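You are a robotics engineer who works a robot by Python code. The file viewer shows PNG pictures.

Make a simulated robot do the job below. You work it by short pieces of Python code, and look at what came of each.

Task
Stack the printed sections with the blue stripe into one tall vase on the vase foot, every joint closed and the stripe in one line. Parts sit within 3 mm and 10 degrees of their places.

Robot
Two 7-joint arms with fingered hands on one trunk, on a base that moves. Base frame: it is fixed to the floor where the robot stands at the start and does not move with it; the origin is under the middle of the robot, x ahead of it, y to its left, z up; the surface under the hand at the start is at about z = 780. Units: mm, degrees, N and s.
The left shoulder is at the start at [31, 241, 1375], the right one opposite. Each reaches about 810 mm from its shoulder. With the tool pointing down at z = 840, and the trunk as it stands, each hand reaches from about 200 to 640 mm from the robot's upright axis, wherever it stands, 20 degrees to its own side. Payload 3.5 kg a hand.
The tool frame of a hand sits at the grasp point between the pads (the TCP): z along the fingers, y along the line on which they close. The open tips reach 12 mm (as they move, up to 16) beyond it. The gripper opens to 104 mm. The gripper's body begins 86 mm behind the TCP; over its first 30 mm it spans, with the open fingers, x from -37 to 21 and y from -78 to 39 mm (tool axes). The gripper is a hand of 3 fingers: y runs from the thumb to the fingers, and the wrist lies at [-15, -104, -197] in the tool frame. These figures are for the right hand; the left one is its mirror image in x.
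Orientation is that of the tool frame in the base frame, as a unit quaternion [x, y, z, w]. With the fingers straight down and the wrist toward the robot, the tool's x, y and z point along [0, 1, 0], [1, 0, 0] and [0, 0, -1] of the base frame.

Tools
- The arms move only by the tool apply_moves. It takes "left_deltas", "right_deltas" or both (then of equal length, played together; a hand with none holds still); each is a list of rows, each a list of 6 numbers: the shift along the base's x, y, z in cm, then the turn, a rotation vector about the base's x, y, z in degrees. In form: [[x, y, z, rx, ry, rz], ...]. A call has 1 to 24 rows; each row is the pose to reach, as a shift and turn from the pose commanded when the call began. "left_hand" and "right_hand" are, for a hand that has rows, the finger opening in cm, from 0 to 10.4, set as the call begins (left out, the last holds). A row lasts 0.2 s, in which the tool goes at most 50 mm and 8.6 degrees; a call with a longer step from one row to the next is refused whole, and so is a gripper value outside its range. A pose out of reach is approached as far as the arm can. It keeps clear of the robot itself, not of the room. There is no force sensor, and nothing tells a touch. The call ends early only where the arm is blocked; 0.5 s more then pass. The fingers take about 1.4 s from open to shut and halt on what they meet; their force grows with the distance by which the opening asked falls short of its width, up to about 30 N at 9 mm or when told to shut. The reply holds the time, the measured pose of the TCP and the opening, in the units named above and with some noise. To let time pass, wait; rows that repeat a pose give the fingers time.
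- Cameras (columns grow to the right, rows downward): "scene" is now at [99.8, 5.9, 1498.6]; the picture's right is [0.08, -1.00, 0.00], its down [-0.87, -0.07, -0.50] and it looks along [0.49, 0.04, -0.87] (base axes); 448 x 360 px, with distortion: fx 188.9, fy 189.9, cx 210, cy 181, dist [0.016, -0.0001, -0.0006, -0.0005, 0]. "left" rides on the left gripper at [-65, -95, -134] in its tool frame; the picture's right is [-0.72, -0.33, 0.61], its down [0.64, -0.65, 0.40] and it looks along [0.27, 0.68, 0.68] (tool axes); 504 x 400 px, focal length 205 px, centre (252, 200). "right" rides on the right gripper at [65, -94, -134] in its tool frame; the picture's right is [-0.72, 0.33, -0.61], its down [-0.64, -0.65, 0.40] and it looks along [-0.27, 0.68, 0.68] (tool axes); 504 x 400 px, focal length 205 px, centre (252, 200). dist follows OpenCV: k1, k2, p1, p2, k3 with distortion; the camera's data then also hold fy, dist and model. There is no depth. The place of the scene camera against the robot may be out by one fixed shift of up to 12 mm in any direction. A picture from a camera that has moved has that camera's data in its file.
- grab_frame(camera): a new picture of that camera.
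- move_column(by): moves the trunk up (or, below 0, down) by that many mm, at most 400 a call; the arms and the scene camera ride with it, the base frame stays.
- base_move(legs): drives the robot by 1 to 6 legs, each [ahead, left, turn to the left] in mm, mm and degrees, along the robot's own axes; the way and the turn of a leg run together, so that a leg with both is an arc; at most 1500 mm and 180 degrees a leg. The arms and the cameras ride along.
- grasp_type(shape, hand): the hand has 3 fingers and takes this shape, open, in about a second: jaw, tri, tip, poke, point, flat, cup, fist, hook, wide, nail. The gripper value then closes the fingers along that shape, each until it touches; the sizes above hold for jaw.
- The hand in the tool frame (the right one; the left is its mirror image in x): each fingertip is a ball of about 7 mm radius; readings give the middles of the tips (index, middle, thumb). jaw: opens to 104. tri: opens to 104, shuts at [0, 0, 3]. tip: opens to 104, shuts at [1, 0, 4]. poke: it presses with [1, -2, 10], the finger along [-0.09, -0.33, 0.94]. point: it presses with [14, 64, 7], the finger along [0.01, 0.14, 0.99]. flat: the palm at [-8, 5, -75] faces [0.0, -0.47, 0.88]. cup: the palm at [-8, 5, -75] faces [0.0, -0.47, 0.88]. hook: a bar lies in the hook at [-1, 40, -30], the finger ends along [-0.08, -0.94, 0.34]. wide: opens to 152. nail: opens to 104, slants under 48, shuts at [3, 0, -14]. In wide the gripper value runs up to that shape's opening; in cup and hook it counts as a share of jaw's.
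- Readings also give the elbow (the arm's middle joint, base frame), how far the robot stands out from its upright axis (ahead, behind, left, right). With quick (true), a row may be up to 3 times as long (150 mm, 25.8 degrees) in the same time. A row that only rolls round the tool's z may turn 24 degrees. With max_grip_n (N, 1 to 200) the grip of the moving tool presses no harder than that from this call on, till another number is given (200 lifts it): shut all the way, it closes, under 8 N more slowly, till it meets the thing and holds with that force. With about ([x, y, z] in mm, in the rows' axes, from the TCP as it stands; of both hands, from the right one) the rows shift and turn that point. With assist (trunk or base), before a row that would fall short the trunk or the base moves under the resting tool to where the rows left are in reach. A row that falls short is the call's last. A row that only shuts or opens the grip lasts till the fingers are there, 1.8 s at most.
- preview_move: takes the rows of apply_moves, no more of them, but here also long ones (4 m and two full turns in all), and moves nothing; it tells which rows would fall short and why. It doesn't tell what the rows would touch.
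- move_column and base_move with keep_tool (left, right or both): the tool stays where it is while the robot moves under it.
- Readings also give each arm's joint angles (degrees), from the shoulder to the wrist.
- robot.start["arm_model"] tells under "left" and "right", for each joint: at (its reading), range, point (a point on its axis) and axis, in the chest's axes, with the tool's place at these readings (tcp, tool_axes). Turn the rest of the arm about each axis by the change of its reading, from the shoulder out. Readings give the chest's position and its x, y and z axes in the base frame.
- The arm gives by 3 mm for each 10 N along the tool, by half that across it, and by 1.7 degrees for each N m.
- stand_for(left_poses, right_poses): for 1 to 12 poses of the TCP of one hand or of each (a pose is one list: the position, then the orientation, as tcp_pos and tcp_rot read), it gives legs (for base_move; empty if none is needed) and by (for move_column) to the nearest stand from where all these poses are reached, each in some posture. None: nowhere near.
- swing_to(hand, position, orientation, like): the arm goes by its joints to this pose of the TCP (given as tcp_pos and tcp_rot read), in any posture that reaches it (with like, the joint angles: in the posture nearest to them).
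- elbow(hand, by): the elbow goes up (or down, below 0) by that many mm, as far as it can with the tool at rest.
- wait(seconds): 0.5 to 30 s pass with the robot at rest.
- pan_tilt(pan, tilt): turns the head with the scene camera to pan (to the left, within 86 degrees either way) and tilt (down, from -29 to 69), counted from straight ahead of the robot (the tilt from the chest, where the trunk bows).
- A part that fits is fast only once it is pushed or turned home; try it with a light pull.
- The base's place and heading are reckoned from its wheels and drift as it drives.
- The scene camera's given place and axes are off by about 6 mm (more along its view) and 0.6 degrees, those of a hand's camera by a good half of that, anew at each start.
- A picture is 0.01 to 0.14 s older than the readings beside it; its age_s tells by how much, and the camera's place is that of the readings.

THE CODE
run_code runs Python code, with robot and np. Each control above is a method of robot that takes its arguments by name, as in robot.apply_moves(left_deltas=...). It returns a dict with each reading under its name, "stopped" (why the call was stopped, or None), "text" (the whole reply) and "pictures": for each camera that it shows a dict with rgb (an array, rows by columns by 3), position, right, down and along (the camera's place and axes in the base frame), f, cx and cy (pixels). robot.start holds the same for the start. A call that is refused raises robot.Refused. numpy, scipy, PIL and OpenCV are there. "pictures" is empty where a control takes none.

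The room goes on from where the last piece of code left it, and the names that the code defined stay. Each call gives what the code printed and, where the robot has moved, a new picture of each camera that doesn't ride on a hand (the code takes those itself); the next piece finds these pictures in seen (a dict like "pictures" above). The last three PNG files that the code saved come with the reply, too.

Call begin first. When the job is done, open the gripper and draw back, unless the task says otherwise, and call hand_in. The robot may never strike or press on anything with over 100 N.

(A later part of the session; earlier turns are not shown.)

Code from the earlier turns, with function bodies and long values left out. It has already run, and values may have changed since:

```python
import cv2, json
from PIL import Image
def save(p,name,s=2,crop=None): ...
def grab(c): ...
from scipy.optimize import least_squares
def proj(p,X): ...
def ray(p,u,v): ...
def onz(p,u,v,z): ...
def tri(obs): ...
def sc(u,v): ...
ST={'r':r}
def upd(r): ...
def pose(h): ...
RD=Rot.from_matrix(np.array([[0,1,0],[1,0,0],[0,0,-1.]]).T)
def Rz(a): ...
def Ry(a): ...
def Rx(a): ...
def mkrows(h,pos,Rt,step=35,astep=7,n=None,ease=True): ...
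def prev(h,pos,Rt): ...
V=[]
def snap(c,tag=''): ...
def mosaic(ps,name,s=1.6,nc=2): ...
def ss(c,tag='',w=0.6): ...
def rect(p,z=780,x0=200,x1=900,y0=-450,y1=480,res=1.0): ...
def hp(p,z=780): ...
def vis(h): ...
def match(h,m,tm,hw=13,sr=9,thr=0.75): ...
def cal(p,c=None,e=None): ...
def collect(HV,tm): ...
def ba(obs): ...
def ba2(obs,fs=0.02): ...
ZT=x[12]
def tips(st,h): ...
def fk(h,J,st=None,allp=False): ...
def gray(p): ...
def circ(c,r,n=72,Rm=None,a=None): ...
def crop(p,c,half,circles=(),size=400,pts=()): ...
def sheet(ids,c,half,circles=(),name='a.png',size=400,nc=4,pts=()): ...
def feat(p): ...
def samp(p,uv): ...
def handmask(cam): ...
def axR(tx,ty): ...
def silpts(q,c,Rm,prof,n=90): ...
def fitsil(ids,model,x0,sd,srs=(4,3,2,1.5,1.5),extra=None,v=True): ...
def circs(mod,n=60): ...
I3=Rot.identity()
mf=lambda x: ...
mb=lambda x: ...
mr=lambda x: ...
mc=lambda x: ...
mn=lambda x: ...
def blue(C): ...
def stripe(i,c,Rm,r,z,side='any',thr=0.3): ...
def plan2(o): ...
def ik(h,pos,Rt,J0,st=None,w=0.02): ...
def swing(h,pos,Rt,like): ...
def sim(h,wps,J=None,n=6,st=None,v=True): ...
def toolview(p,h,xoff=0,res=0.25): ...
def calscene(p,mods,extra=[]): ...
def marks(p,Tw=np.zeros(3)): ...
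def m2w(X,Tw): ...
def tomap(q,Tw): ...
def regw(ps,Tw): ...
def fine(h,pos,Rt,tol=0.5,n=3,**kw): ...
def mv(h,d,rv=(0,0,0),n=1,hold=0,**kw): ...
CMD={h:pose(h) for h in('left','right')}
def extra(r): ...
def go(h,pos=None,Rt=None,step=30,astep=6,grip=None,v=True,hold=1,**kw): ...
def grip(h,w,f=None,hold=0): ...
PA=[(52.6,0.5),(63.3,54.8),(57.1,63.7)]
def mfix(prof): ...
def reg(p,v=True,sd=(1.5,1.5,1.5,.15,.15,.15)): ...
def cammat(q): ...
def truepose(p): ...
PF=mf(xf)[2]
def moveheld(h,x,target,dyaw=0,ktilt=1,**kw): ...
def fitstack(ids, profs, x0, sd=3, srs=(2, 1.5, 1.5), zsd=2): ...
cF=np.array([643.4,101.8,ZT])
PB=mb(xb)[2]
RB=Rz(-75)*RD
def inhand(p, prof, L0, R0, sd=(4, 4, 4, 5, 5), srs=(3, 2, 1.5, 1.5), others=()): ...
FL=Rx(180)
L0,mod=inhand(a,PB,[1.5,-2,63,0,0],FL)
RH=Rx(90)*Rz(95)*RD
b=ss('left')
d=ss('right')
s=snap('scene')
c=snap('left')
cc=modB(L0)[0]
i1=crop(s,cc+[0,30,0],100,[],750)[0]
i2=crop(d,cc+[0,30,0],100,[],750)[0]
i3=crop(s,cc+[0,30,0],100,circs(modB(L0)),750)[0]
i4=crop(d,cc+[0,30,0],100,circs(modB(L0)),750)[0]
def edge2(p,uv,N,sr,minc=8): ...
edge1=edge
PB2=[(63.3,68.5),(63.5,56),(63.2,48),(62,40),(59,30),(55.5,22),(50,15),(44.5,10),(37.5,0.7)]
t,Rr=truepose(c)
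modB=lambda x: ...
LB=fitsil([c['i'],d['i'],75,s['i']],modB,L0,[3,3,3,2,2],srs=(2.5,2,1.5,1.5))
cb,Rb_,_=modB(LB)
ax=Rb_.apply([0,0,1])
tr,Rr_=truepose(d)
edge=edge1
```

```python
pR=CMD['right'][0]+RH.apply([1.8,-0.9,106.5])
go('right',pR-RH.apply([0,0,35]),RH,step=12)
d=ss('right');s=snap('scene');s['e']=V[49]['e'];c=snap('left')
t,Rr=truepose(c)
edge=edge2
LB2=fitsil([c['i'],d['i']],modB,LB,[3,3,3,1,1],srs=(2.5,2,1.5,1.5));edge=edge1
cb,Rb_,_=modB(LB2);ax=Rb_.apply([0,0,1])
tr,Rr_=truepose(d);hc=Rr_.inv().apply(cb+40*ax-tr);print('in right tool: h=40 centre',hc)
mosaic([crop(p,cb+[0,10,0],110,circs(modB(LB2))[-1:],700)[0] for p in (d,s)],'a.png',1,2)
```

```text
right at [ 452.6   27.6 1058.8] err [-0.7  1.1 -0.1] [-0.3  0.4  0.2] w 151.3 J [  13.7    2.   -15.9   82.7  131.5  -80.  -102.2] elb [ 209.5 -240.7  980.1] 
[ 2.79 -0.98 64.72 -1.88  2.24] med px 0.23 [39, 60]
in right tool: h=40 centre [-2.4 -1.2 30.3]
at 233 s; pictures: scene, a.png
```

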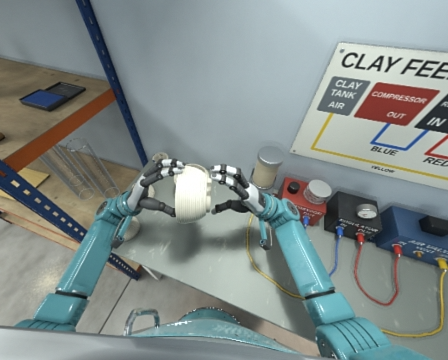

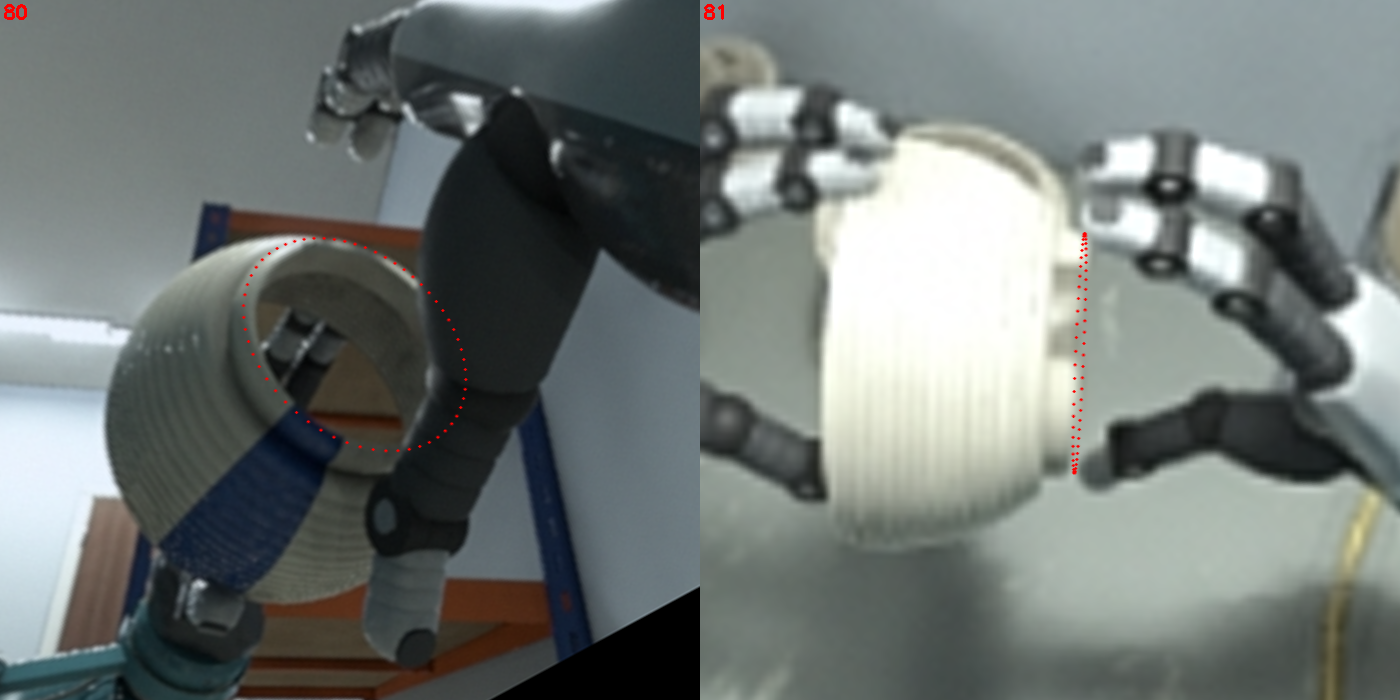

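```python
go('right',CMD['right'][0]+RH.apply([-0.5,-1.0,34]),RH,step=5)
upd(robot.wait(seconds=0.5));print(pose('right')[0],pose('left')[0],ST['r']['left_gripper_width'],ST['r']['left_fingertips'])
d0=snap('right');s0=snap('scene');s0['e']=V[49]['e']
grip('right',0,20,hold=3)
for k in range(2):
    upd(robot.wait(seconds=0.6));print(ST['r']['right_gripper_width'],ST['r']['right_fingertips'],pose('right')[0],pose('left')[0],ST['r']['left_gripper_width'],ST['r']['left_fingertips'])
d=snap('right');s=snap('scene');s['e']=V[49]['e']
mosaic([crop(p,cb+[0,20,0],110,circs(modB(LB2))[-1:],700)[0] for p in (d0,s0,d,s)],'a.png',1,2)
```

```text
right at [ 452.7   60.  1058.3] err [-1.2 -0.5  0.3] [-0.2  0.3  0.2] w 151.3 J [  14.6   -1.7  -17.9   80.4  128.9  -78.4 -104. ] elb [ 211.9 -222.4  985.8] 
[ 452.7   60.  1058.3] [ 454.6   82.7 1060.4] 117.9 [[-5.6, 63.9, -1.6], [11.1, 63.3, 0.5], [0.3, -72.0, -4.1]]
right w 112.5 [[5.7, 63.3, 1.1], [-10.7, 63.4, 1.6], [0.2, -66.1, -1.9]] [ 452.4   58.1 1056.7] 
112.4 [[5.7, 63.3, 1.1], [-10.7, 63.4, 1.6], [-0.3, -67.1, -1.9]] [ 452.4   58.  1056.7] [ 455.2   85.  1059.9] 117.9 [[-5.6, 63.9, -1.6], [11.1, 63.3, 0.5], [0.3, -72.0, -4.1]]
111.9 [[6.2, 61.5, 0.8], [-10.7, 63.4, 1.6], [-0.3, -67.1, -1.9]] [ 452.3   58.  1056.8] [ 455.3   85.  1059.8] 117.9 [[-5.6, 63.9, -1.6], [11.1, 63.3, 0.5], [0.3, -72.0, -4.1]]
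at 240 s; pictures: scene, a.png
```

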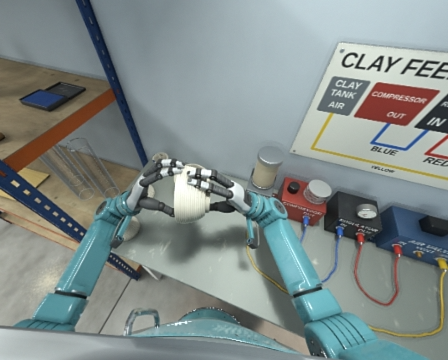

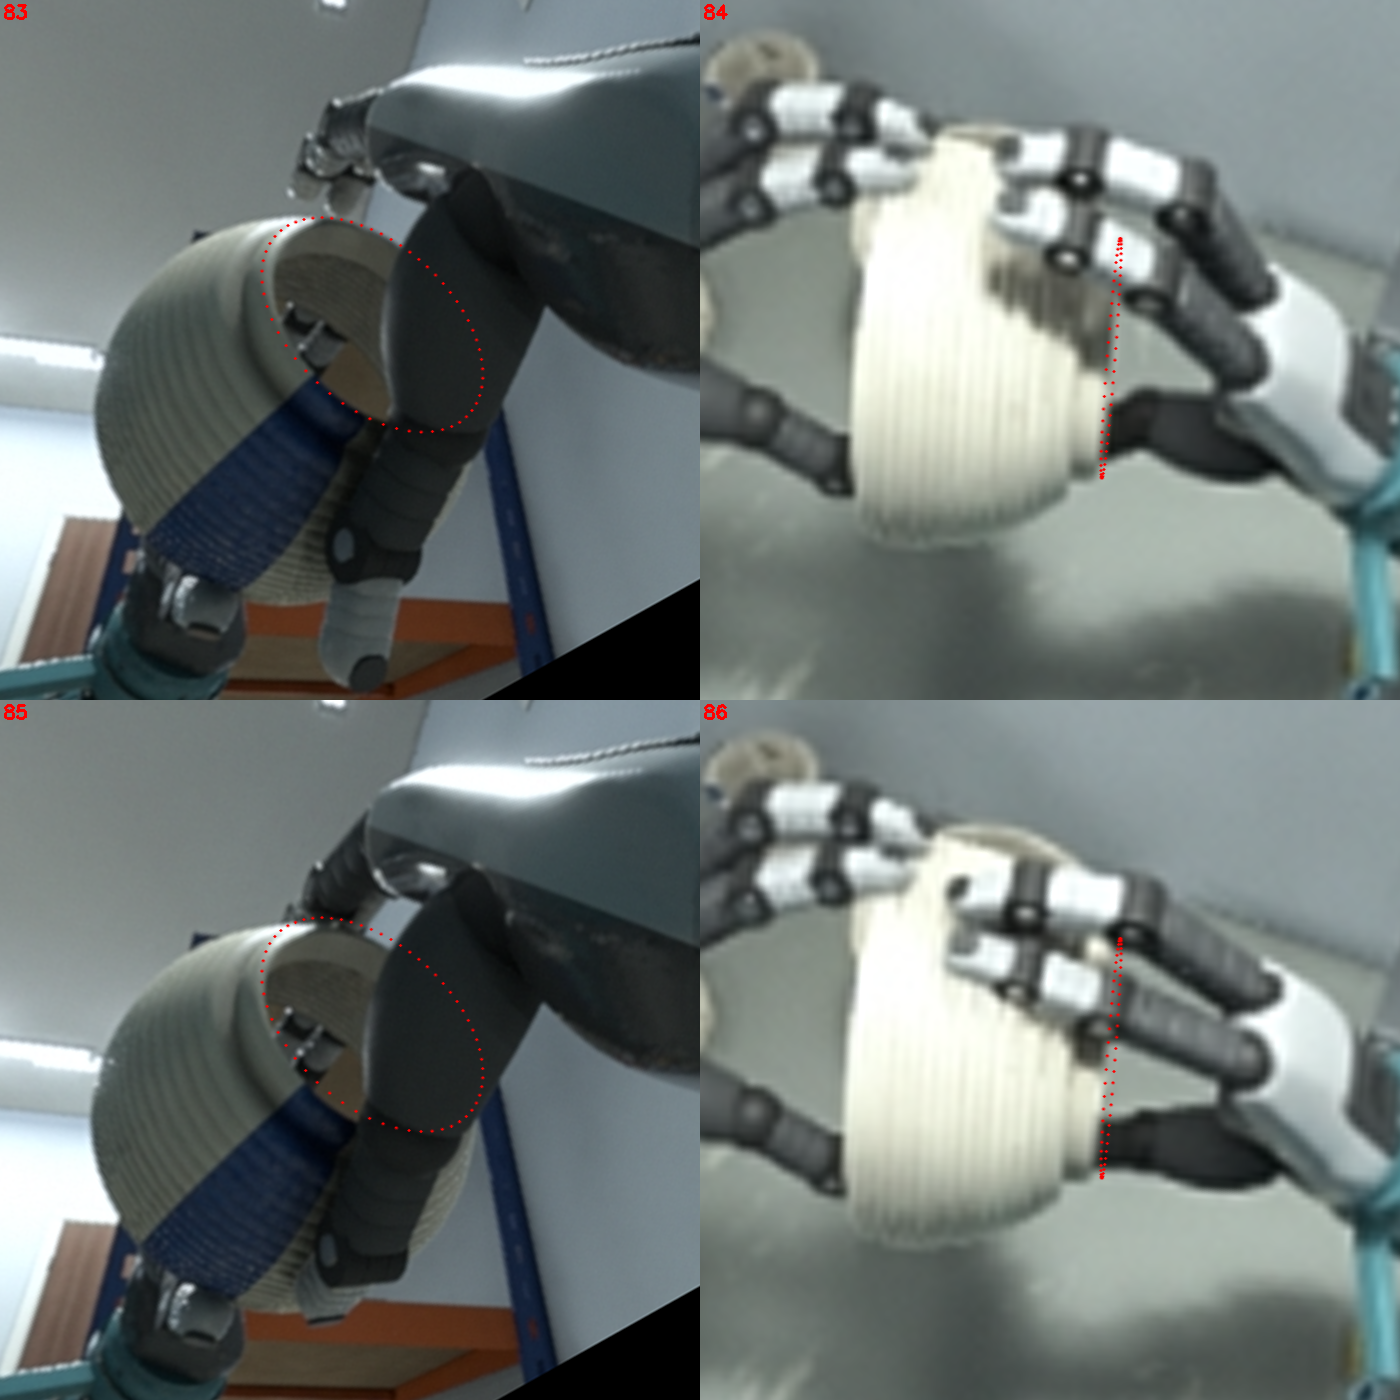

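```python
def rep():
    r=ST['r'];print('L',pose('left')[0],r['left_gripper_width'],r['left_fingertips'],'| R',pose('right')[0],r['right_gripper_width'],r['right_fingertips'])
for k in range(3):
    go('left',CMD['left'][0]+[0,2,0],step=1,v=False);upd(robot.wait(seconds=0.6));rep()
print(CMD['left'][0],CMD['right'][0])
d=snap('right');s=snap('scene');s['e']=V[49]['e']
mosaic([crop(p,cb+[0,20,0],110,circs(modB(LB2))[-1:],700)[0] for p in (d,s)],'a.png',1,2)
```

```text
L [ 453.7   87.7 1059.9] 117.9 [[-5.6, 63.9, -1.6], [11.1, 63.3, 0.5], [0.3, -72.0, -4.1]] | R [ 452.    60.6 1058.7] 112.5 [[6.2, 61.5, 0.8], [-10.7, 63.4, 1.6], [0.1, -66.1, -2.2]]
L [ 454.4   88.1 1060.4] 117.9 [[-5.6, 63.9, -1.6], [11.1, 63.3, 0.5], [0.3, -72.0, -4.1]] | R [ 452.4   59.4 1058.3] 112.3 [[6.2, 61.5, 0.8], [-10.1, 62.6, 2.0], [0.1, -67.4, -2.2]]
L [ 455.1   88.5 1058.9] 117.9 [[-5.6, 63.9, -1.6], [11.1, 63.3, 0.5], [0.3, -72.0, -4.1]] | R [ 452.5   59.9 1058. ] 112.2 [[6.2, 61.5, 0.8], [-10.4, 62.8, 1.9], [-0.7, -67.0, -2.2]]
[ 455.   91. 1060.] [ 453.9   60.5 1058. ]
at 244 s; pictures: scene, a.png
```

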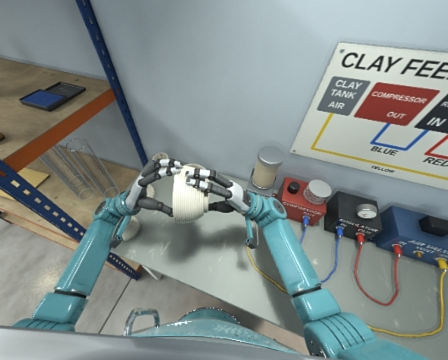

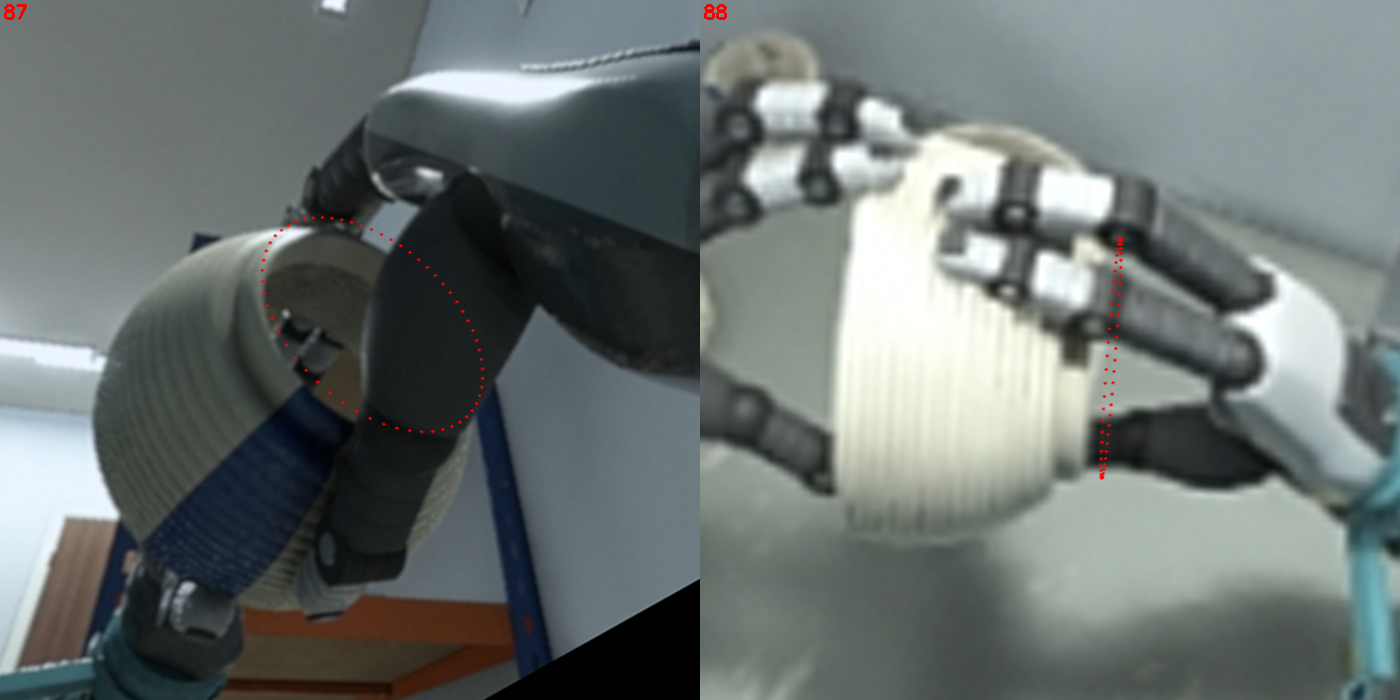

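```python
go('left',CMD['left'][0]+[0,2.5,0],step=1,v=False);upd(robot.wait(seconds=1.0));rep()
upd(robot.wait(seconds=1.0));rep()
d2=snap('right')
def flick(p1,p2,box,name,s=5):
    A=cv2.resize(p1['rgb'][box[1]:box[3],box[0]:box[2]],None,fx=s,fy=s,interpolation=cv2.INTER_CUBIC);B_=cv2.resize(p2['rgb'][box[1]:box[3],box[0]:box[2]],None,fx=s,fy=s,interpolation=cv2.INTER_CUBIC)
    Image.fromarray(np.clip(np.dstack([A.mean(2),B_.mean(2),B_.mean(2)])*1.5,0,255).astype(np.uint8)).save(name)
flick(V[85],d2,(150,160,350,360),'a.png')
```

```text
L [ 456.1   88.7 1060.6] 117.8 [[-5.6, 63.9, -1.6], [11.1, 63.3, 0.5], [0.3, -72.0, -4.1]] | R [ 453.    61.3 1058.2] 112.4 [[6.2, 61.5, 0.8], [-10.4, 62.8, 1.9], [0.2, -67.3, -2.1]]
L [ 456.1   88.7 1060.6] 117.8 [[-5.6, 63.9, -1.6], [11.1, 63.3, 0.5], [0.3, -72.0, -4.1]] | R [ 453.    61.3 1058.2] 112.4 [[6.2, 61.5, 0.8], [-10.4, 62.8, 1.9], [0.2, -67.3, -2.1]]
at 247 s; pictures: scene, a.png
```

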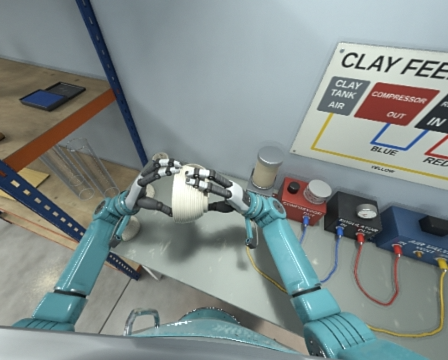

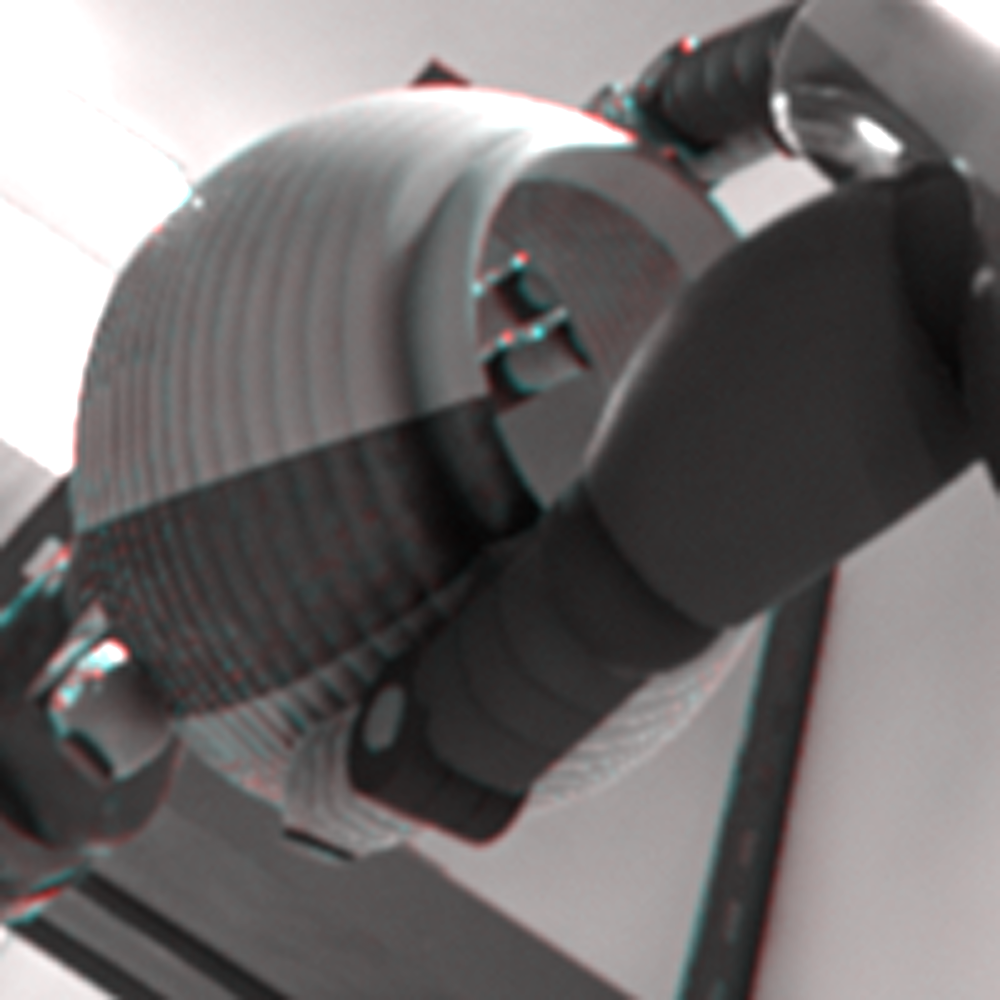

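```python
go('left',CMD['left'][0]+[0,-3,0],step=1,v=False)
grip('left',135);upd(robot.wait(seconds=0.5));rep()
grip('left',152)
go('left',CMD['left'][0]+[0,50,0],step=10);rep()
d3=ss('right');flick(V[85],d3,(150,160,350,360),'a.png',4)
```

```text
left w 136.5 [[-6.5, 74.3, -6.5], [10.3, 75.1, -5.2], [0.2, -75.7, -8.1]] [ 456.7   88.2 1058.9] 
L [ 456.6   88.2 1058.8] 135.6 [[-6.5, 74.3, -6.5], [10.3, 75.1, -5.2], [0.9, -75.1, -8.2]] | R [ 453.    60.2 1058.2] 111.8 [[6.3, 60.7, 1.9], [-10.5, 61.6, 2.8], [1.1, -67.2, -1.8]]
left w 151.0 [[-6.1, 82.9, -14.1], [11.5, 82.4, -13.2], [-0.6, -84.6, -14.3]] [ 456.6   88.2 1058.8] 
left at [ 456.7  139.  1059.6] err [ 1.7 -1.5 -0.4] [-0.3 -0.3 -0.4] w 151.0 J [  5.8  15.8   0.8  87.6 142.2 -82.9 -77.9] elb [169.5 322.6 985.5] 
L [ 456.7  139.  1059.6] 151.0 [[-6.1, 82.9, -14.1], [11.5, 82.4, -13.2], [-0.6, -84.6, -14.3]] | R [ 453.    60.2 1058.1] 111.2 [[6.3, 60.7, 1.9], [-9.9, 61.8, 3.1], [0.1, -68.2, -1.8]]
at 254 s; pictures: scene, a.png
```

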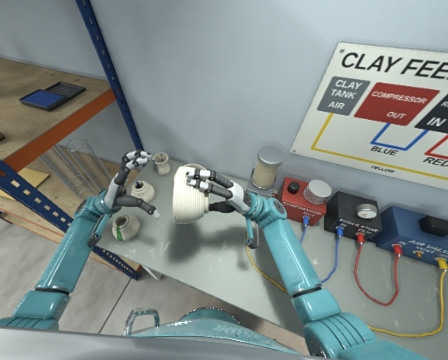

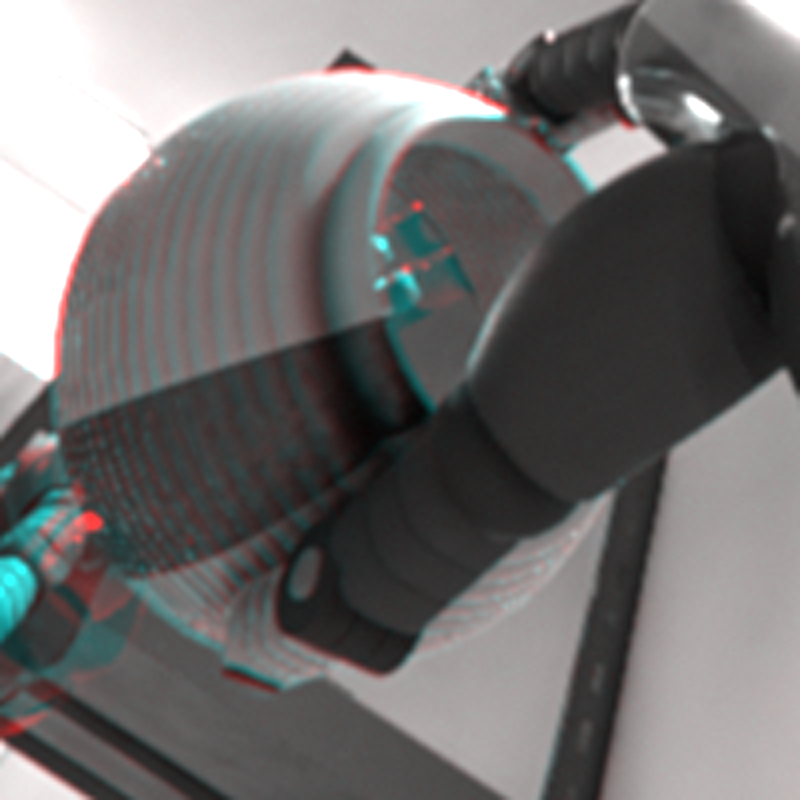

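```python
go('right',[455,-10,1050],RH,step=12)
sim('left',[([470,190,1040],Rx(-40)*Rz(-55)*RD),([500,270,980],Rz(-25)*RD)])
go('left',[470,190,1040],Rx(-40)*Rz(-55)*RD)
go('left',[500,270,980],Rz(-25)*RD)
go('right',[455,-10,980],Rx(50)*Rz(90)*RD,step=12,astep=3);rep()
go('right',[460,0,880],Rz(75)*RD,step=12,astep=3);rep()
d4=ss('right',w=1.5);rep();flick(d3,d4,(150,160,350,360),'a.png',4)
```

```text
right at [ 454.7  -11.3 1050.2] err [-0.3 -1.3  0.2] [-0.2  0.3  0.2] w 111.2 J [  13.3    5.5  -13.    81.7  134.3  -84.  -101.5] elb [ 202.9 -265.2  979.1] 
left [ 470.  190. 1040.] err 0.0 minj6 56 [  4.1  49.6  -2.5 116.2 109.  -56.  -35.7] elb [ 159.9  470.8 1077.9] wr [ 422.5  389.  1130.4]
left [500. 270. 980.] err 0.0 minj6 51 [ 15.   55.6 -15.7 127.7  50.6 -72.2  16.1] elb [ 192.2  486.1 1105.5] wr [ 411.7  327.9 1177.2]
left at [ 471.3  189.7 1041.5] err [ 1.3 -0.3  1.5] [-0.1 -0.2 -0.1] w 151.0 J [  4.7  51.2  -3.9 115.9 110.5 -54.5 -36.5] elb [ 161.2  475.2 1082.1] 
left at [500.  268.4 980. ] err [ 0.  -1.6  0. ] [-0.2  0.  -0.2] w 151.0 J [ 18.3  60.3 -21.3 127.4  51.8 -67.8  19.5] elb [ 195.6  495.4 1129.9] 
right at [454.1  -9.5 980.1] err [-0.9  0.5  0.1] [-0.1 -0.1 -0.2] w 111.3 J [ 17.   23.7 -26.4  99.9 108.3 -62.5 -77.1] elb [ 217.  -349.  1006.9] 
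L [499.9 268.3 980. ] 151.0 [[-6.1, 82.9, -14.1], [11.5, 82.4, -13.2], [-0.6, -84.6, -14.3]] | R [454.1  -9.5 980.1] 111.3 [[6.2, 60.4, 2.2], [-9.9, 61.8, 3.1], [-0.3, -68.2, -2.2]]
right at [458.8  -1.7 880.1] err [-1.2 -1.7  0.1] [ 0.1 -0.  -0.1] w 111.3 J [ 30.8  19.9 -50.2 106.6  46.2 -71.6 -19.6] elb [ 274.7 -321.8 1020.9] 
L [500.  268.4 980. ] 151.0 [[-6.1, 82.9, -14.1], [11.5, 82.4, -13.2], [-0.6, -84.6, -14.3]] | R [458.8  -1.7 880.1] 111.3 [[6.2, 60.4, 2.2], [-9.9, 61.8, 3.1], [0.0, -68.2, -1.9]]
L [500.  268.4 979.9] 151.0 [[-6.1, 82.9, -14.1], [11.5, 82.4, -13.2], [-0.6, -84.6, -14.3]] | R [458.8  -1.8 879.9] 111.3 [[6.2, 60.4, 2.2], [-9.9, 61.8, 3.1], [0.0, -68.2, -1.9]]
at 272 s; pictures: scene, a.png
```

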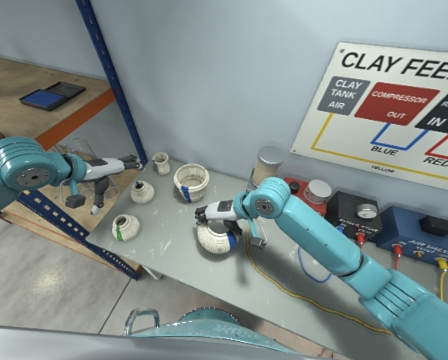

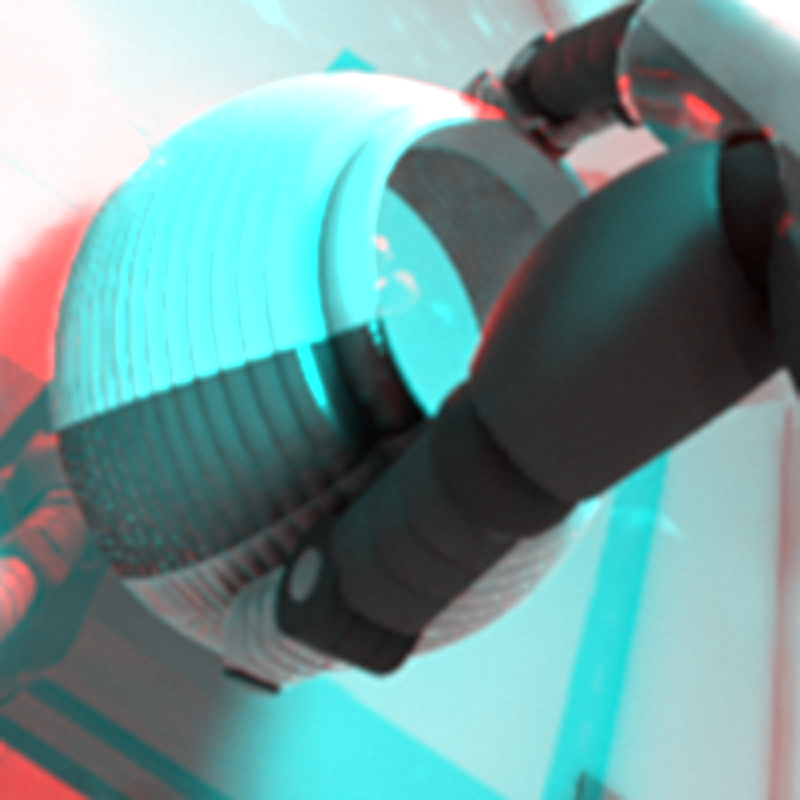

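```python
PBU=[(63.3,0.7),(63.5,13),(63.2,21),(62,29),(59,39),(55.5,47),(50,54),(44.5,59),(37.5,68.5)]
RP=Rz(12)*RD
upd(robot.elbow(hand='left',by=-60))
go('right',[520,20,975],Rz(45)*RD,step=15,astep=4)
go('right',[642,102,965],RP,step=15,astep=4);rep()
go('left',[530,280,960],Rz(-30)*Ry(-12)*RD)
a=ss('right');b=snap('left');s=snap('scene')
for p in(a,b,s):reg(p)
t,Rr=truepose(a)
xh=fitsil([a['i'],b['i']],mfix(PBU),[t[0]-3,t[1],t[2]-31,0,0],[5,5,5,4,4],srs=(4,3,2,1.5,1.5))
cA2=np.array([*cF[:2],833.4])
print([stripe(p['i'],xh[:3],axR(*xh[3:]),63,20,'out') for p in (a,b)],[stripe(p['i'],cA2,I3,60.5,42,'out') for p in (a,b)])
sheet([a['i'],b['i']],cF+[0,0,140],120,circs(mfix(PBU)(xh))[::4]+circs((cA2,I3,PA))[1:],name='a.png',size=750,nc=2);
```

```text
right at [519.3  17.3 976.1] err [-0.7 -2.7  1.1] [-0.2  0.1 -0.2] w 111.3 J [ 43.3  13.  -50.8 109.6  31.4 -85.1  17.7] elb [ 333.  -290.1 1055.1] 
right at [640.1 100.9 964.4] err [-1.9 -1.1 -0.6] [-0.2  0.1 -0.4] w 111.4 J [ 64.4  -8.5 -65.9  63.9  21.6 -75.7  52. ] elb [ 392.1 -169.9 1135. ] 
L [500.2 268.4 979.7] 151.0 [[-6.1, 82.9, -14.1], [11.5, 82.4, -13.2], [-0.6, -84.6, -14.3]] | R [640.1 100.9 964.4] 111.4 [[6.2, 60.4, 2.2], [-10.2, 61.3, 2.9], [0.2, -66.6, -1.7]]
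left at [532.8 278.8 959.4] err [ 2.8 -1.2 -0.6] [-0.2 -0.2 -0.3] w 151.0 J [  4.2  45.8  -3.1 119.7  54.1 -58.9  -6.7] elb [ 162.7  458.1 1062.6] 
view 92 4 marks; true-reported tcp [1.2 1.  0.4] e [0.08, -1.65, 0.49, -0.04, 0.03, 0.11]
view 93 5 marks; true-reported tcp [ 0.5  0.  -0.3] e [-0.04, 0.15, 0.58, 0.0, -0.01, -0.06]
[635.28 100.9  931.86   0.97   0.83] med px 0.32 [41, 48]
[(np.float64(169.5), 14.5), (np.float64(162.8), 25.0)] [(np.float64(162.5), 20.5), (np.float64(164.0), 19.5)]
at 280 s; pictures: scene, a.png
```

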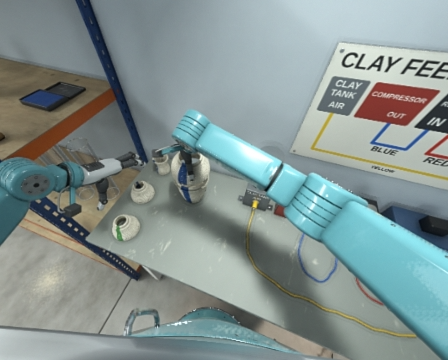

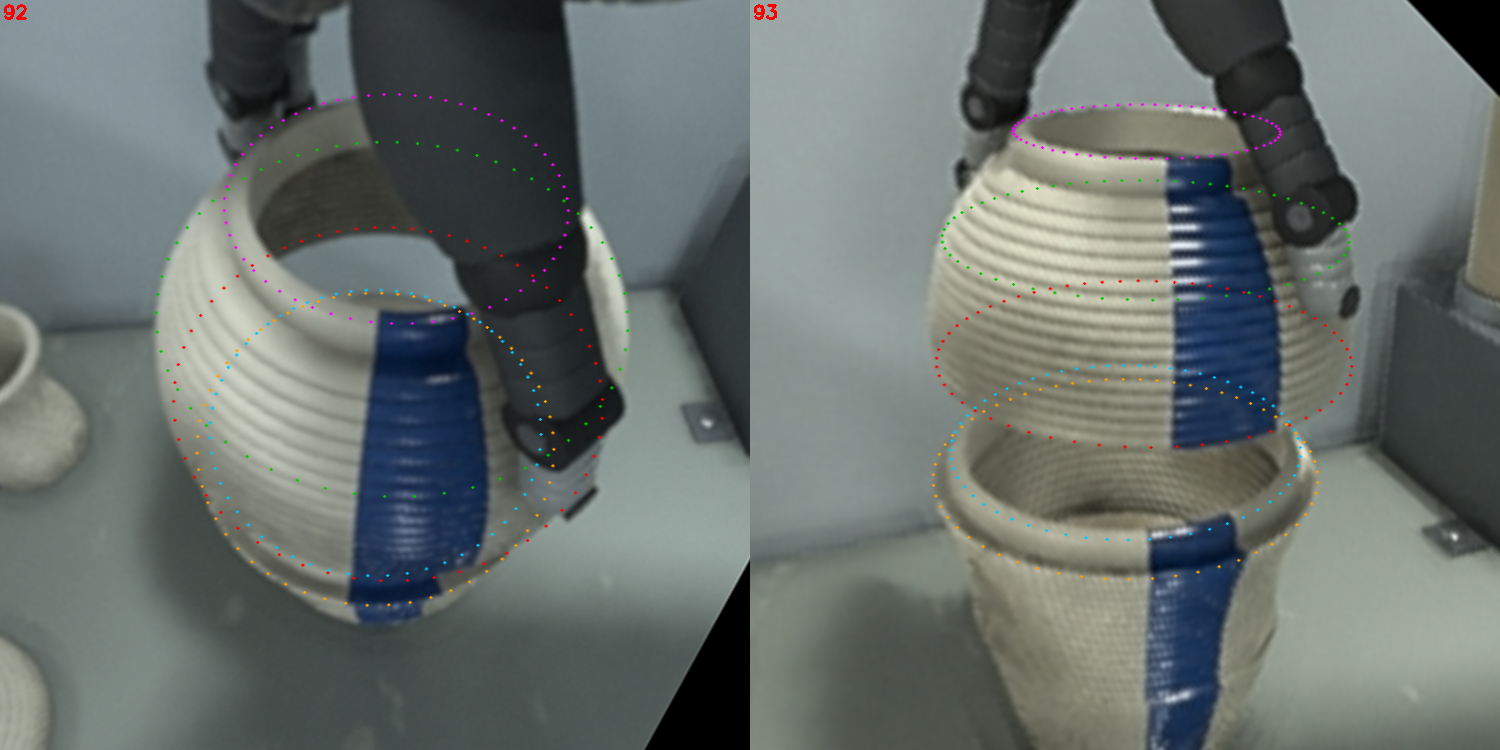

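```python
def sedge(p,c,Rm,r,zs,az0=163,span=40):
    q=cal(p);a=np.arange(az0-span,az0+span,0.25);out=[]
    for rr,z in zip(np.broadcast_to(r,np.shape(zs)),zs):
        C=samp(p,proj(q,Rm.apply(circ([0,0,z],rr,a=np.radians(a)))+c));b=np.log((C[:,2]+3)/(C[:,0]+3))
        # edges from the red channel: steepest fall and rise around the bluest place
        k=np.convolve(b,np.ones(21)/21,'same').argmax();Rc=np.log(C[:,0]+10);g=np.gradient(np.convolve(C[:,0],np.ones(5)/5,'same'))
        lo=max(5,k-110);hi=min(len(a)-5,k+110)
        if b[k]<0.15 or k-lo<3 or hi-k<3:continue
        out.append((a[lo+g[lo:k].argmin()],a[k+g[k:hi].argmax()]))
    if not out:return None
    m=np.median(out,0);return [float(m[0]),float(m[1]),'mid %.1f'%m.mean()]
for p in(a,b):print('B',sedge(p,xh[:3],axR(*xh[3:]),63.2,[5,10,15,20]),'A',sedge(p,cA2,I3,[60,61,62],[41,45,49]),'F',sedge(p,cF,I3,[49,50,51],[35,40,45]))
moveheld('right',xh,[*cF[:2],903],step=6)
a=ss('right');b=snap('left')
for p in(a,b):reg(p)
xh=fitsil([a['i'],b['i']],mfix(PBU),[*cF[:2],903,0,0],[5,5,5,3,3],srs=(2,1.5,1.5))
for p in(a,b):print('B',sedge(p,xh[:3],axR(*xh[3:]),63.2,[5,10,15,20]))
sheet([a['i'],b['i']],cF+[0,0,130],110,circs(mfix(PBU)(xh))[::4]+circs((cA2,I3,PA))[1:2],name='a.png',size=750,nc=2);
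```

```text
B [150.0, 177.375, 'mid 163.7'] A [151.75, 179.5, 'mid 165.6'] F [150.5, 180.25, 'mid 165.4']
B [148.75, 176.125, 'mid 162.4'] A [149.5, 175.0, 'mid 162.2'] F [151.25, 178.75, 'mid 165.0']
right at [649.1 102.6 935. ] err [-0.5 -0.9 -1.2] [-0.   0.2 -0.2] w 111.4 J [ 70.2  -8.6 -80.2  56.9  30.4 -66.8  59.1] elb [ 402.7 -167.7 1156.5] 
view 95 2 marks; true-reported tcp [-0.2  0.1 -0.4] e [-0.36, 0.11, 0.1, -0.04, 0.01, 0.08]
view 96 6 marks; true-reported tcp [ 0.4 -0.1 -0.1] e [-0.04, -0.06, 0.43, 0.0, -0.03, -0.02]
[645.01 102.58 902.32   1.46   0.46] med px 0.31 [52, 60]
B [149.75, 177.375, 'mid 163.6']
B [149.0, 176.5, 'mid 162.8']
at 283 s; pictures: scene, a.png
```

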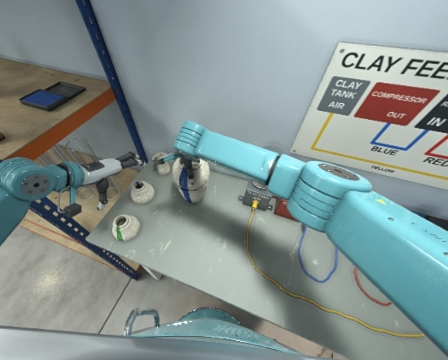

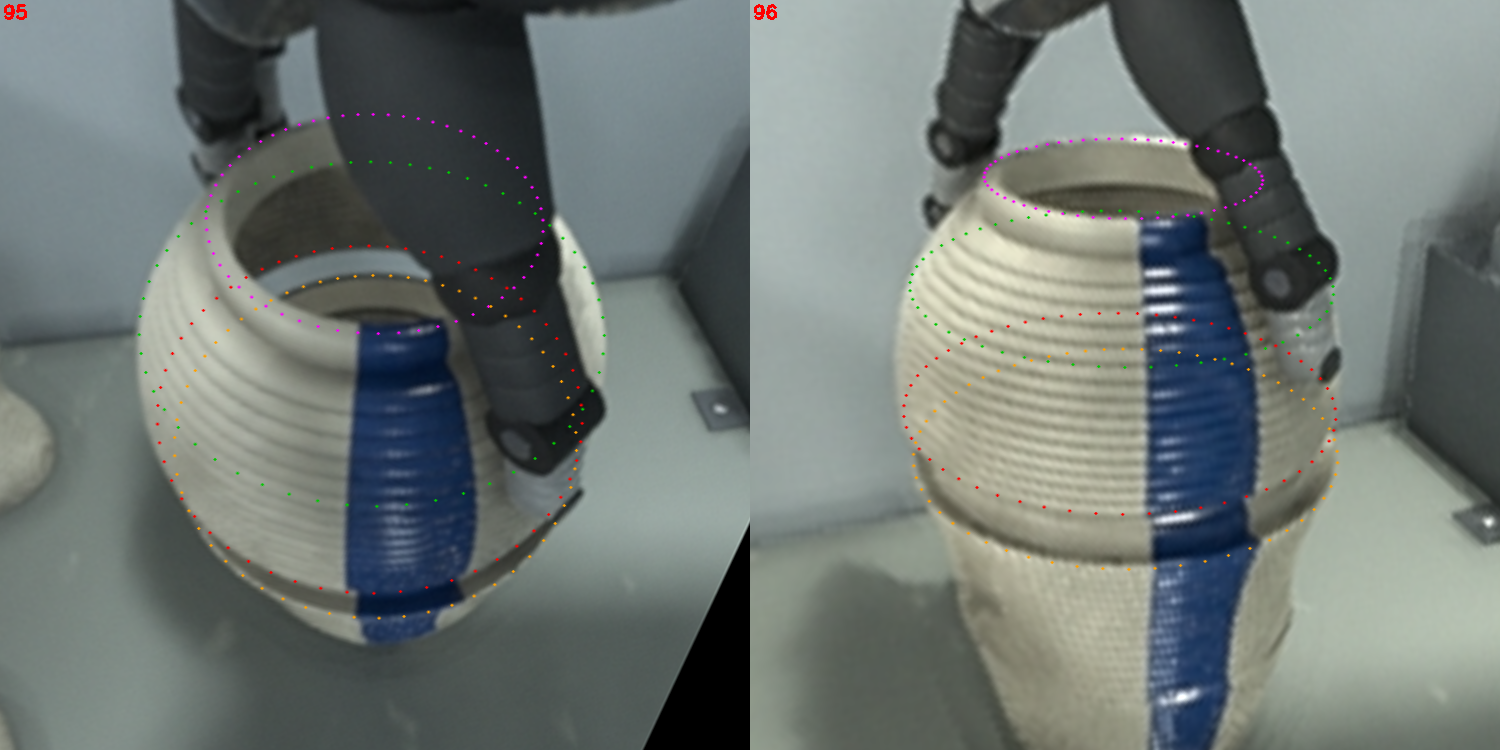

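```python
def fitheld(groups,prof0,L0,R0,sdL=(5,5,5,4,4),sdp=0.7,srs=(2,1.5,1.5,1.2),ed=edge2):
    # groups: (view of the holding hand, other views at the same moment)
    prof0=np.array(prof0,float);x=np.r_[L0,prof0[:,0]];x0=x.copy();sd=np.r_[sdL,np.full(len(prof0),sdp)]
    TP=[truepose(V[g[0]]) for g in groups];Q={i:cal(V[i]) for g in groups for i in g}
    def model(x,n):
        t,Rr=TP[n];return t+Rr.apply(x[:3]),Rr*axR(x[3],x[4])*R0,np.c_[x[5:],prof0[:,1]]
    for sr in srs:
        O=[]
        for n,g in enumerate(groups):
            c,Rm,prof=model(x,n)
            for i in g:
                k,a_,uv,N=silpts(Q[i],c,Rm,prof,180);e,ok=ed(V[i],uv,N,sr)
                ok&=samp(V[i],e-2*N)[:,0]>60;ok&=samp(V[i],e+2*N)[:,0]>45
                O.append((n,i,k[ok],a_[ok],e[ok],N[ok]))
        def res(x):
            r=[]
            for n,i,k,a_,e,N in O:
                c,Rm,prof=model(x,n)
                if len(k):r.append(np.sum((proj(Q[i],Rm.apply(np.c_[prof[k,0]*np.cos(a_),prof[k,0]*np.sin(a_),prof[k,1]])+c)-e)*N,1)/0.3)
            return np.concatenate(r+[(x-x0)/sd])
        s_=least_squares(res,x,loss='cauchy');x=s_.x
    c,Rm,prof=model(x,len(groups)-1);ax=Rm.apply([0,0,1])
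    xh=np.r_[c,np.degrees(-ax[1]),np.degrees(ax[0])]
    with np.printoptions(precision=2):print('L',x[:5],'r',x[5:],'med px %.2f'%(np.median(np.abs(s_.fun))*.3),[len(o[2]) for o in O],'\nworld',xh)
    return x[:5],[tuple(p) for p in prof],xh
t,Rr=truepose(a)
LBU,PBU2,xh=fitheld([(92,93),(95,96)],PBU,np.r_[Rr.inv().apply(xh[:3]-t),0,0],FL)
xs=fitstack([92,93],[PF,PA],[cF,cA2])
sheet([a['i'],b['i']],cF+[0,0,130],110,circs(mfix(PBU2)(xh))[::8]+circs((cA2,I3,PA))[1:2],name='a.png',size=750,nc=2);
```

```text
L [ 0.9  -3.58 35.4   0.13  3.5 ] r [62.98 63.47 63.2  63.17 60.82 56.78 50.   44.5  44.73] med px 0.24 [35, 118, 75, 100] 
world [645.39 102.22 899.38   2.45   0.17]
0 [641.5 101.1 780.6] +- [0.1 0.2 0.1] 49
1 [643.5 102.6 833.9] +- [0.2 0.1 0.2] 48
at 283 s; pictures: a.png
```

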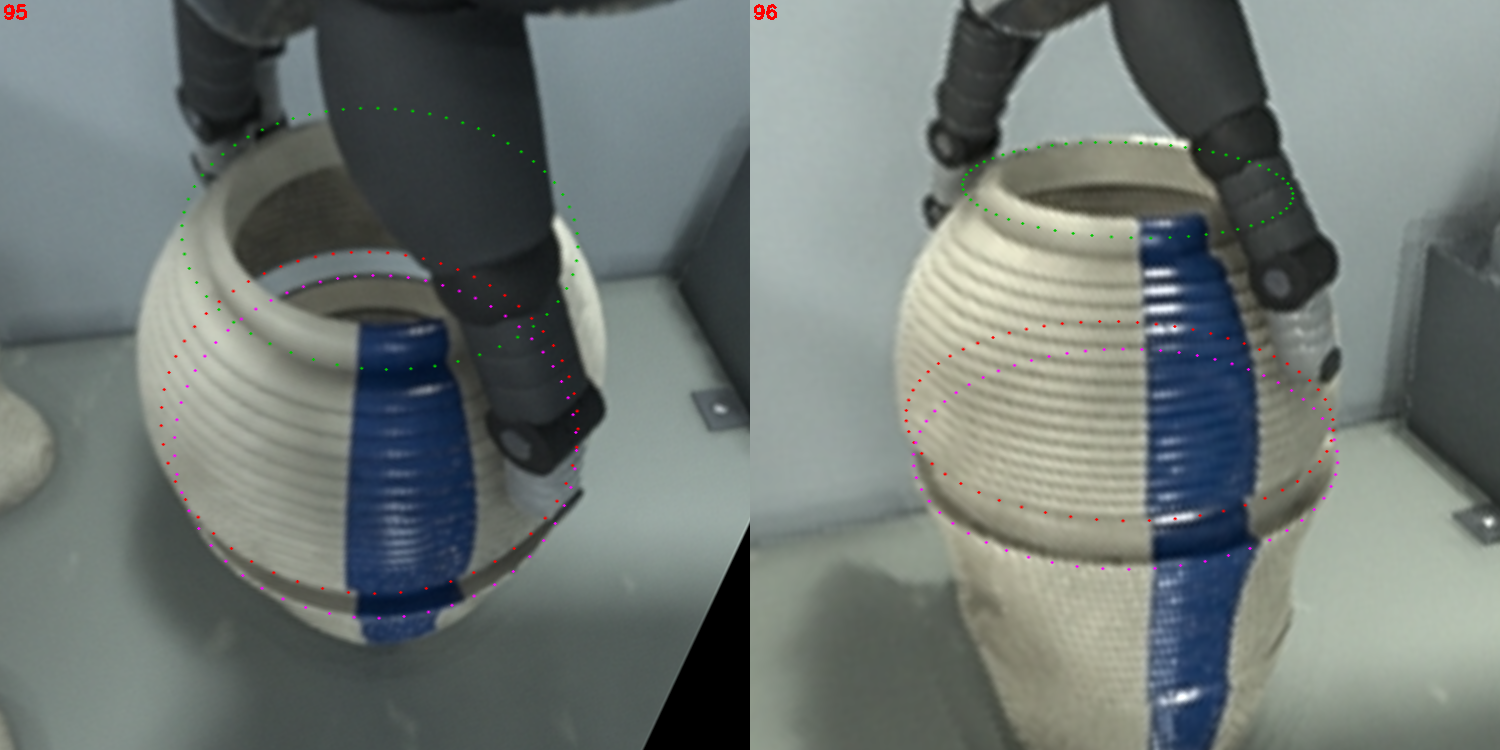

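```python
c0=np.array([641.9,101,ZT])
ids=[93,96,65,68,67,55]
for i in ids:
    d=cal(V[i])['position']-c0;print(i,np.degrees(np.arctan2(d[1],d[0]))%360,d)
sheet(ids,c0+[0,0,45],70,[circ(c0+[0,0,51.5],52.5,36),circ(c0+[0,0,.5],39.1,36)],name='a.png',size=540,nc=3);
```

```text
93 142.88929596968345 [-237.1  179.4  284.9]
96 142.91173216415498 [-237.1  179.3  284.9]
65 230.81754246643936 [-248.5 -304.9  259.2]
68 236.18816092878626 [-217.5 -324.7  301. ]
67 177.5147891079844 [-292.6   12.7  202.5]
55 204.57068247769357 [-202.9  -92.8  337.4]
at 283 s; pictures: a.png
```

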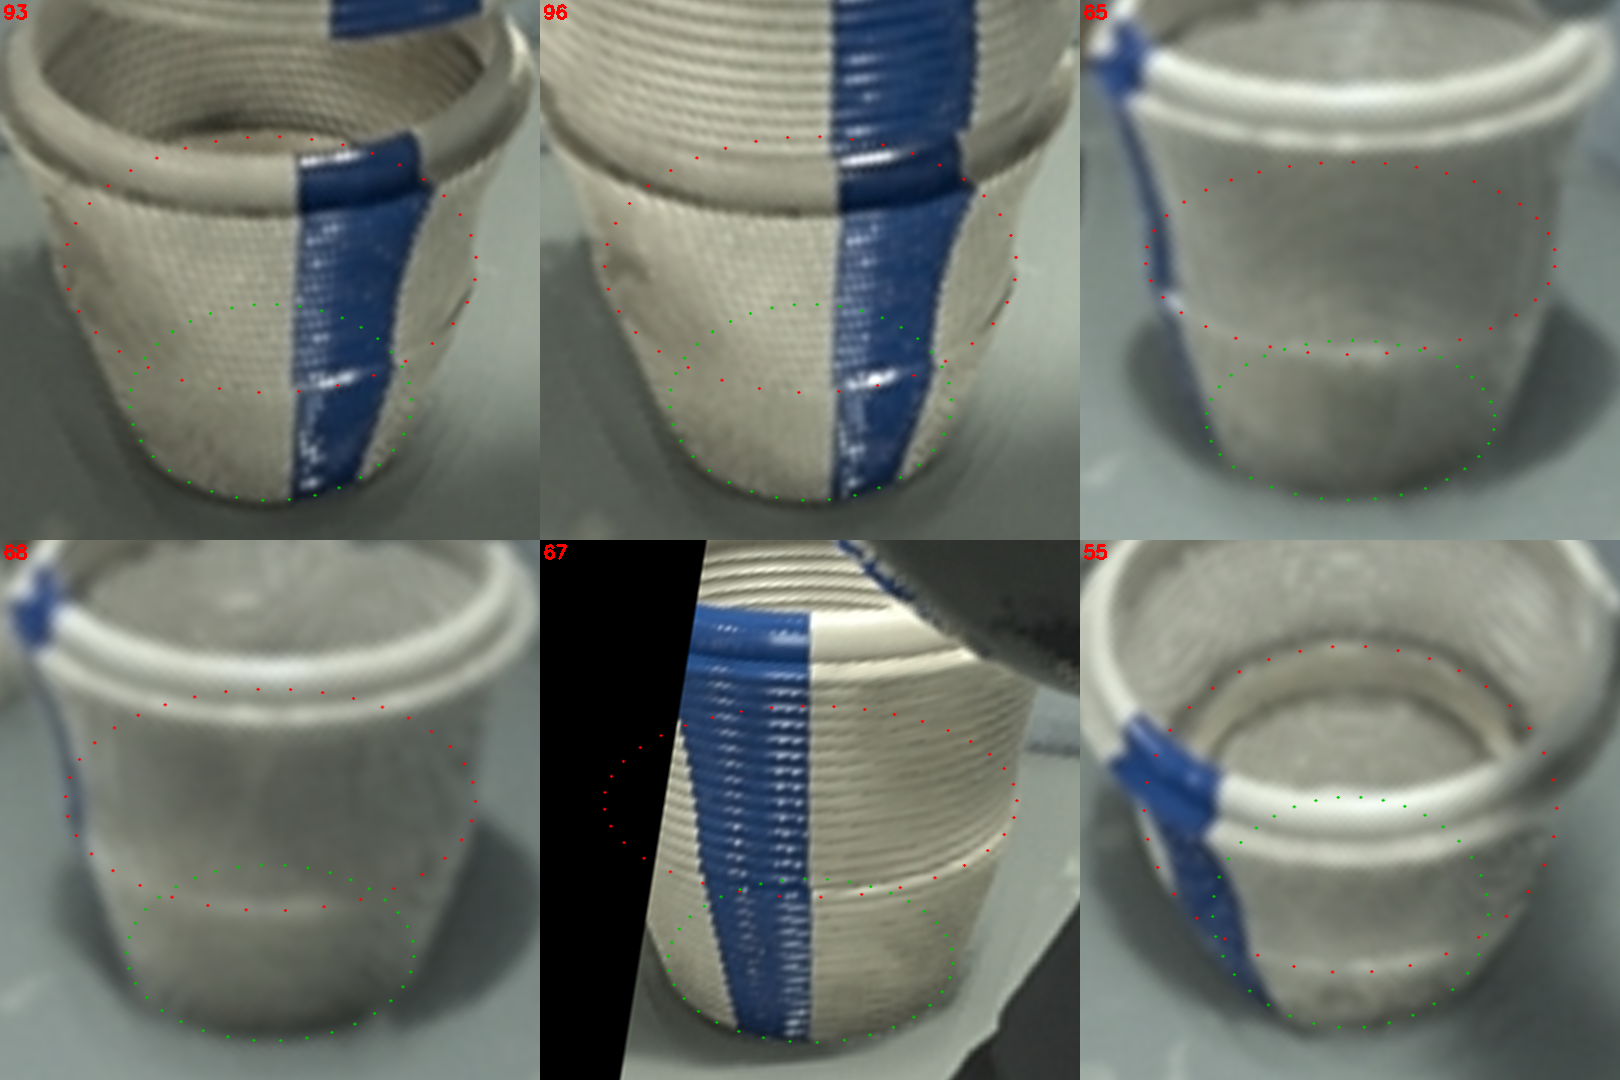

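```python
cF=np.array([641.9,101.0,ZT])
moveheld('right',[645.0,102.5,902,1.4,0.3],[643.0,101.7,900],step=2)
upd(robot.wait(seconds=0.5));print(pose('right')[0])
go('right',CMD['right'][0]+[0,0,-9],step=2)
a=ss('right');b=snap('left');rep()
for p in(a,b):reg(p)
xh=fitsil([a['i'],b['i']],mfix(PBU),[643,101.7,891,0,0],[5,5,5,1,1],srs=(2,1.5,1.5))
sheet([a['i'],b['i']],cF+[0,0,110],110,[circ(cF+[0,0,108],63.3,36)],name='a.png',size=750,nc=2);
```

```text
right at [646.  102.8 936.1] err [-1.5 -0.7  1.9] [ 0.   0.4 -0.2] w 110.9 J [ 71.4  -9.2 -82.8  56.1  31.9 -66.9  60.1] elb [ 402.3 -165.1 1164.9] 
[646.  102.6 936.3]
right at [646.2 101.2 925. ] err [-1.3 -2.3 -0.2] [ 0.1  0.3 -0.2] w 110.5 J [ 71.3  -9.4 -84.7  55.   32.5 -65.2  61.1] elb [ 404.5 -164.3 1159.9] 
L [533.9 279.9 959.2] 151.0 [[-6.1, 82.9, -14.1], [11.5, 82.4, -13.2], [-0.6, -84.6, -14.3]] | R [646.1 101.4 925.1] 110.6 [[7.0, 59.4, 2.5], [-10.2, 61.3, 2.9], [1.7, -68.4, -2.0]]
view 97 4 marks; true-reported tcp [ 0.5 -0.1 -0.3] e [0.02, -0.07, 0.59, -0.01, 0.05, 0.09]
view 98 5 marks; true-reported tcp [0.3 0.3 0.3] e [-0.42, -0.03, 0.06, -0.01, -0.04, -0.02]
[641.37 101.87 892.69  -1.21   0.64] med px 0.36 [42, 61]
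at 286 s; pictures: scene, a.png
```

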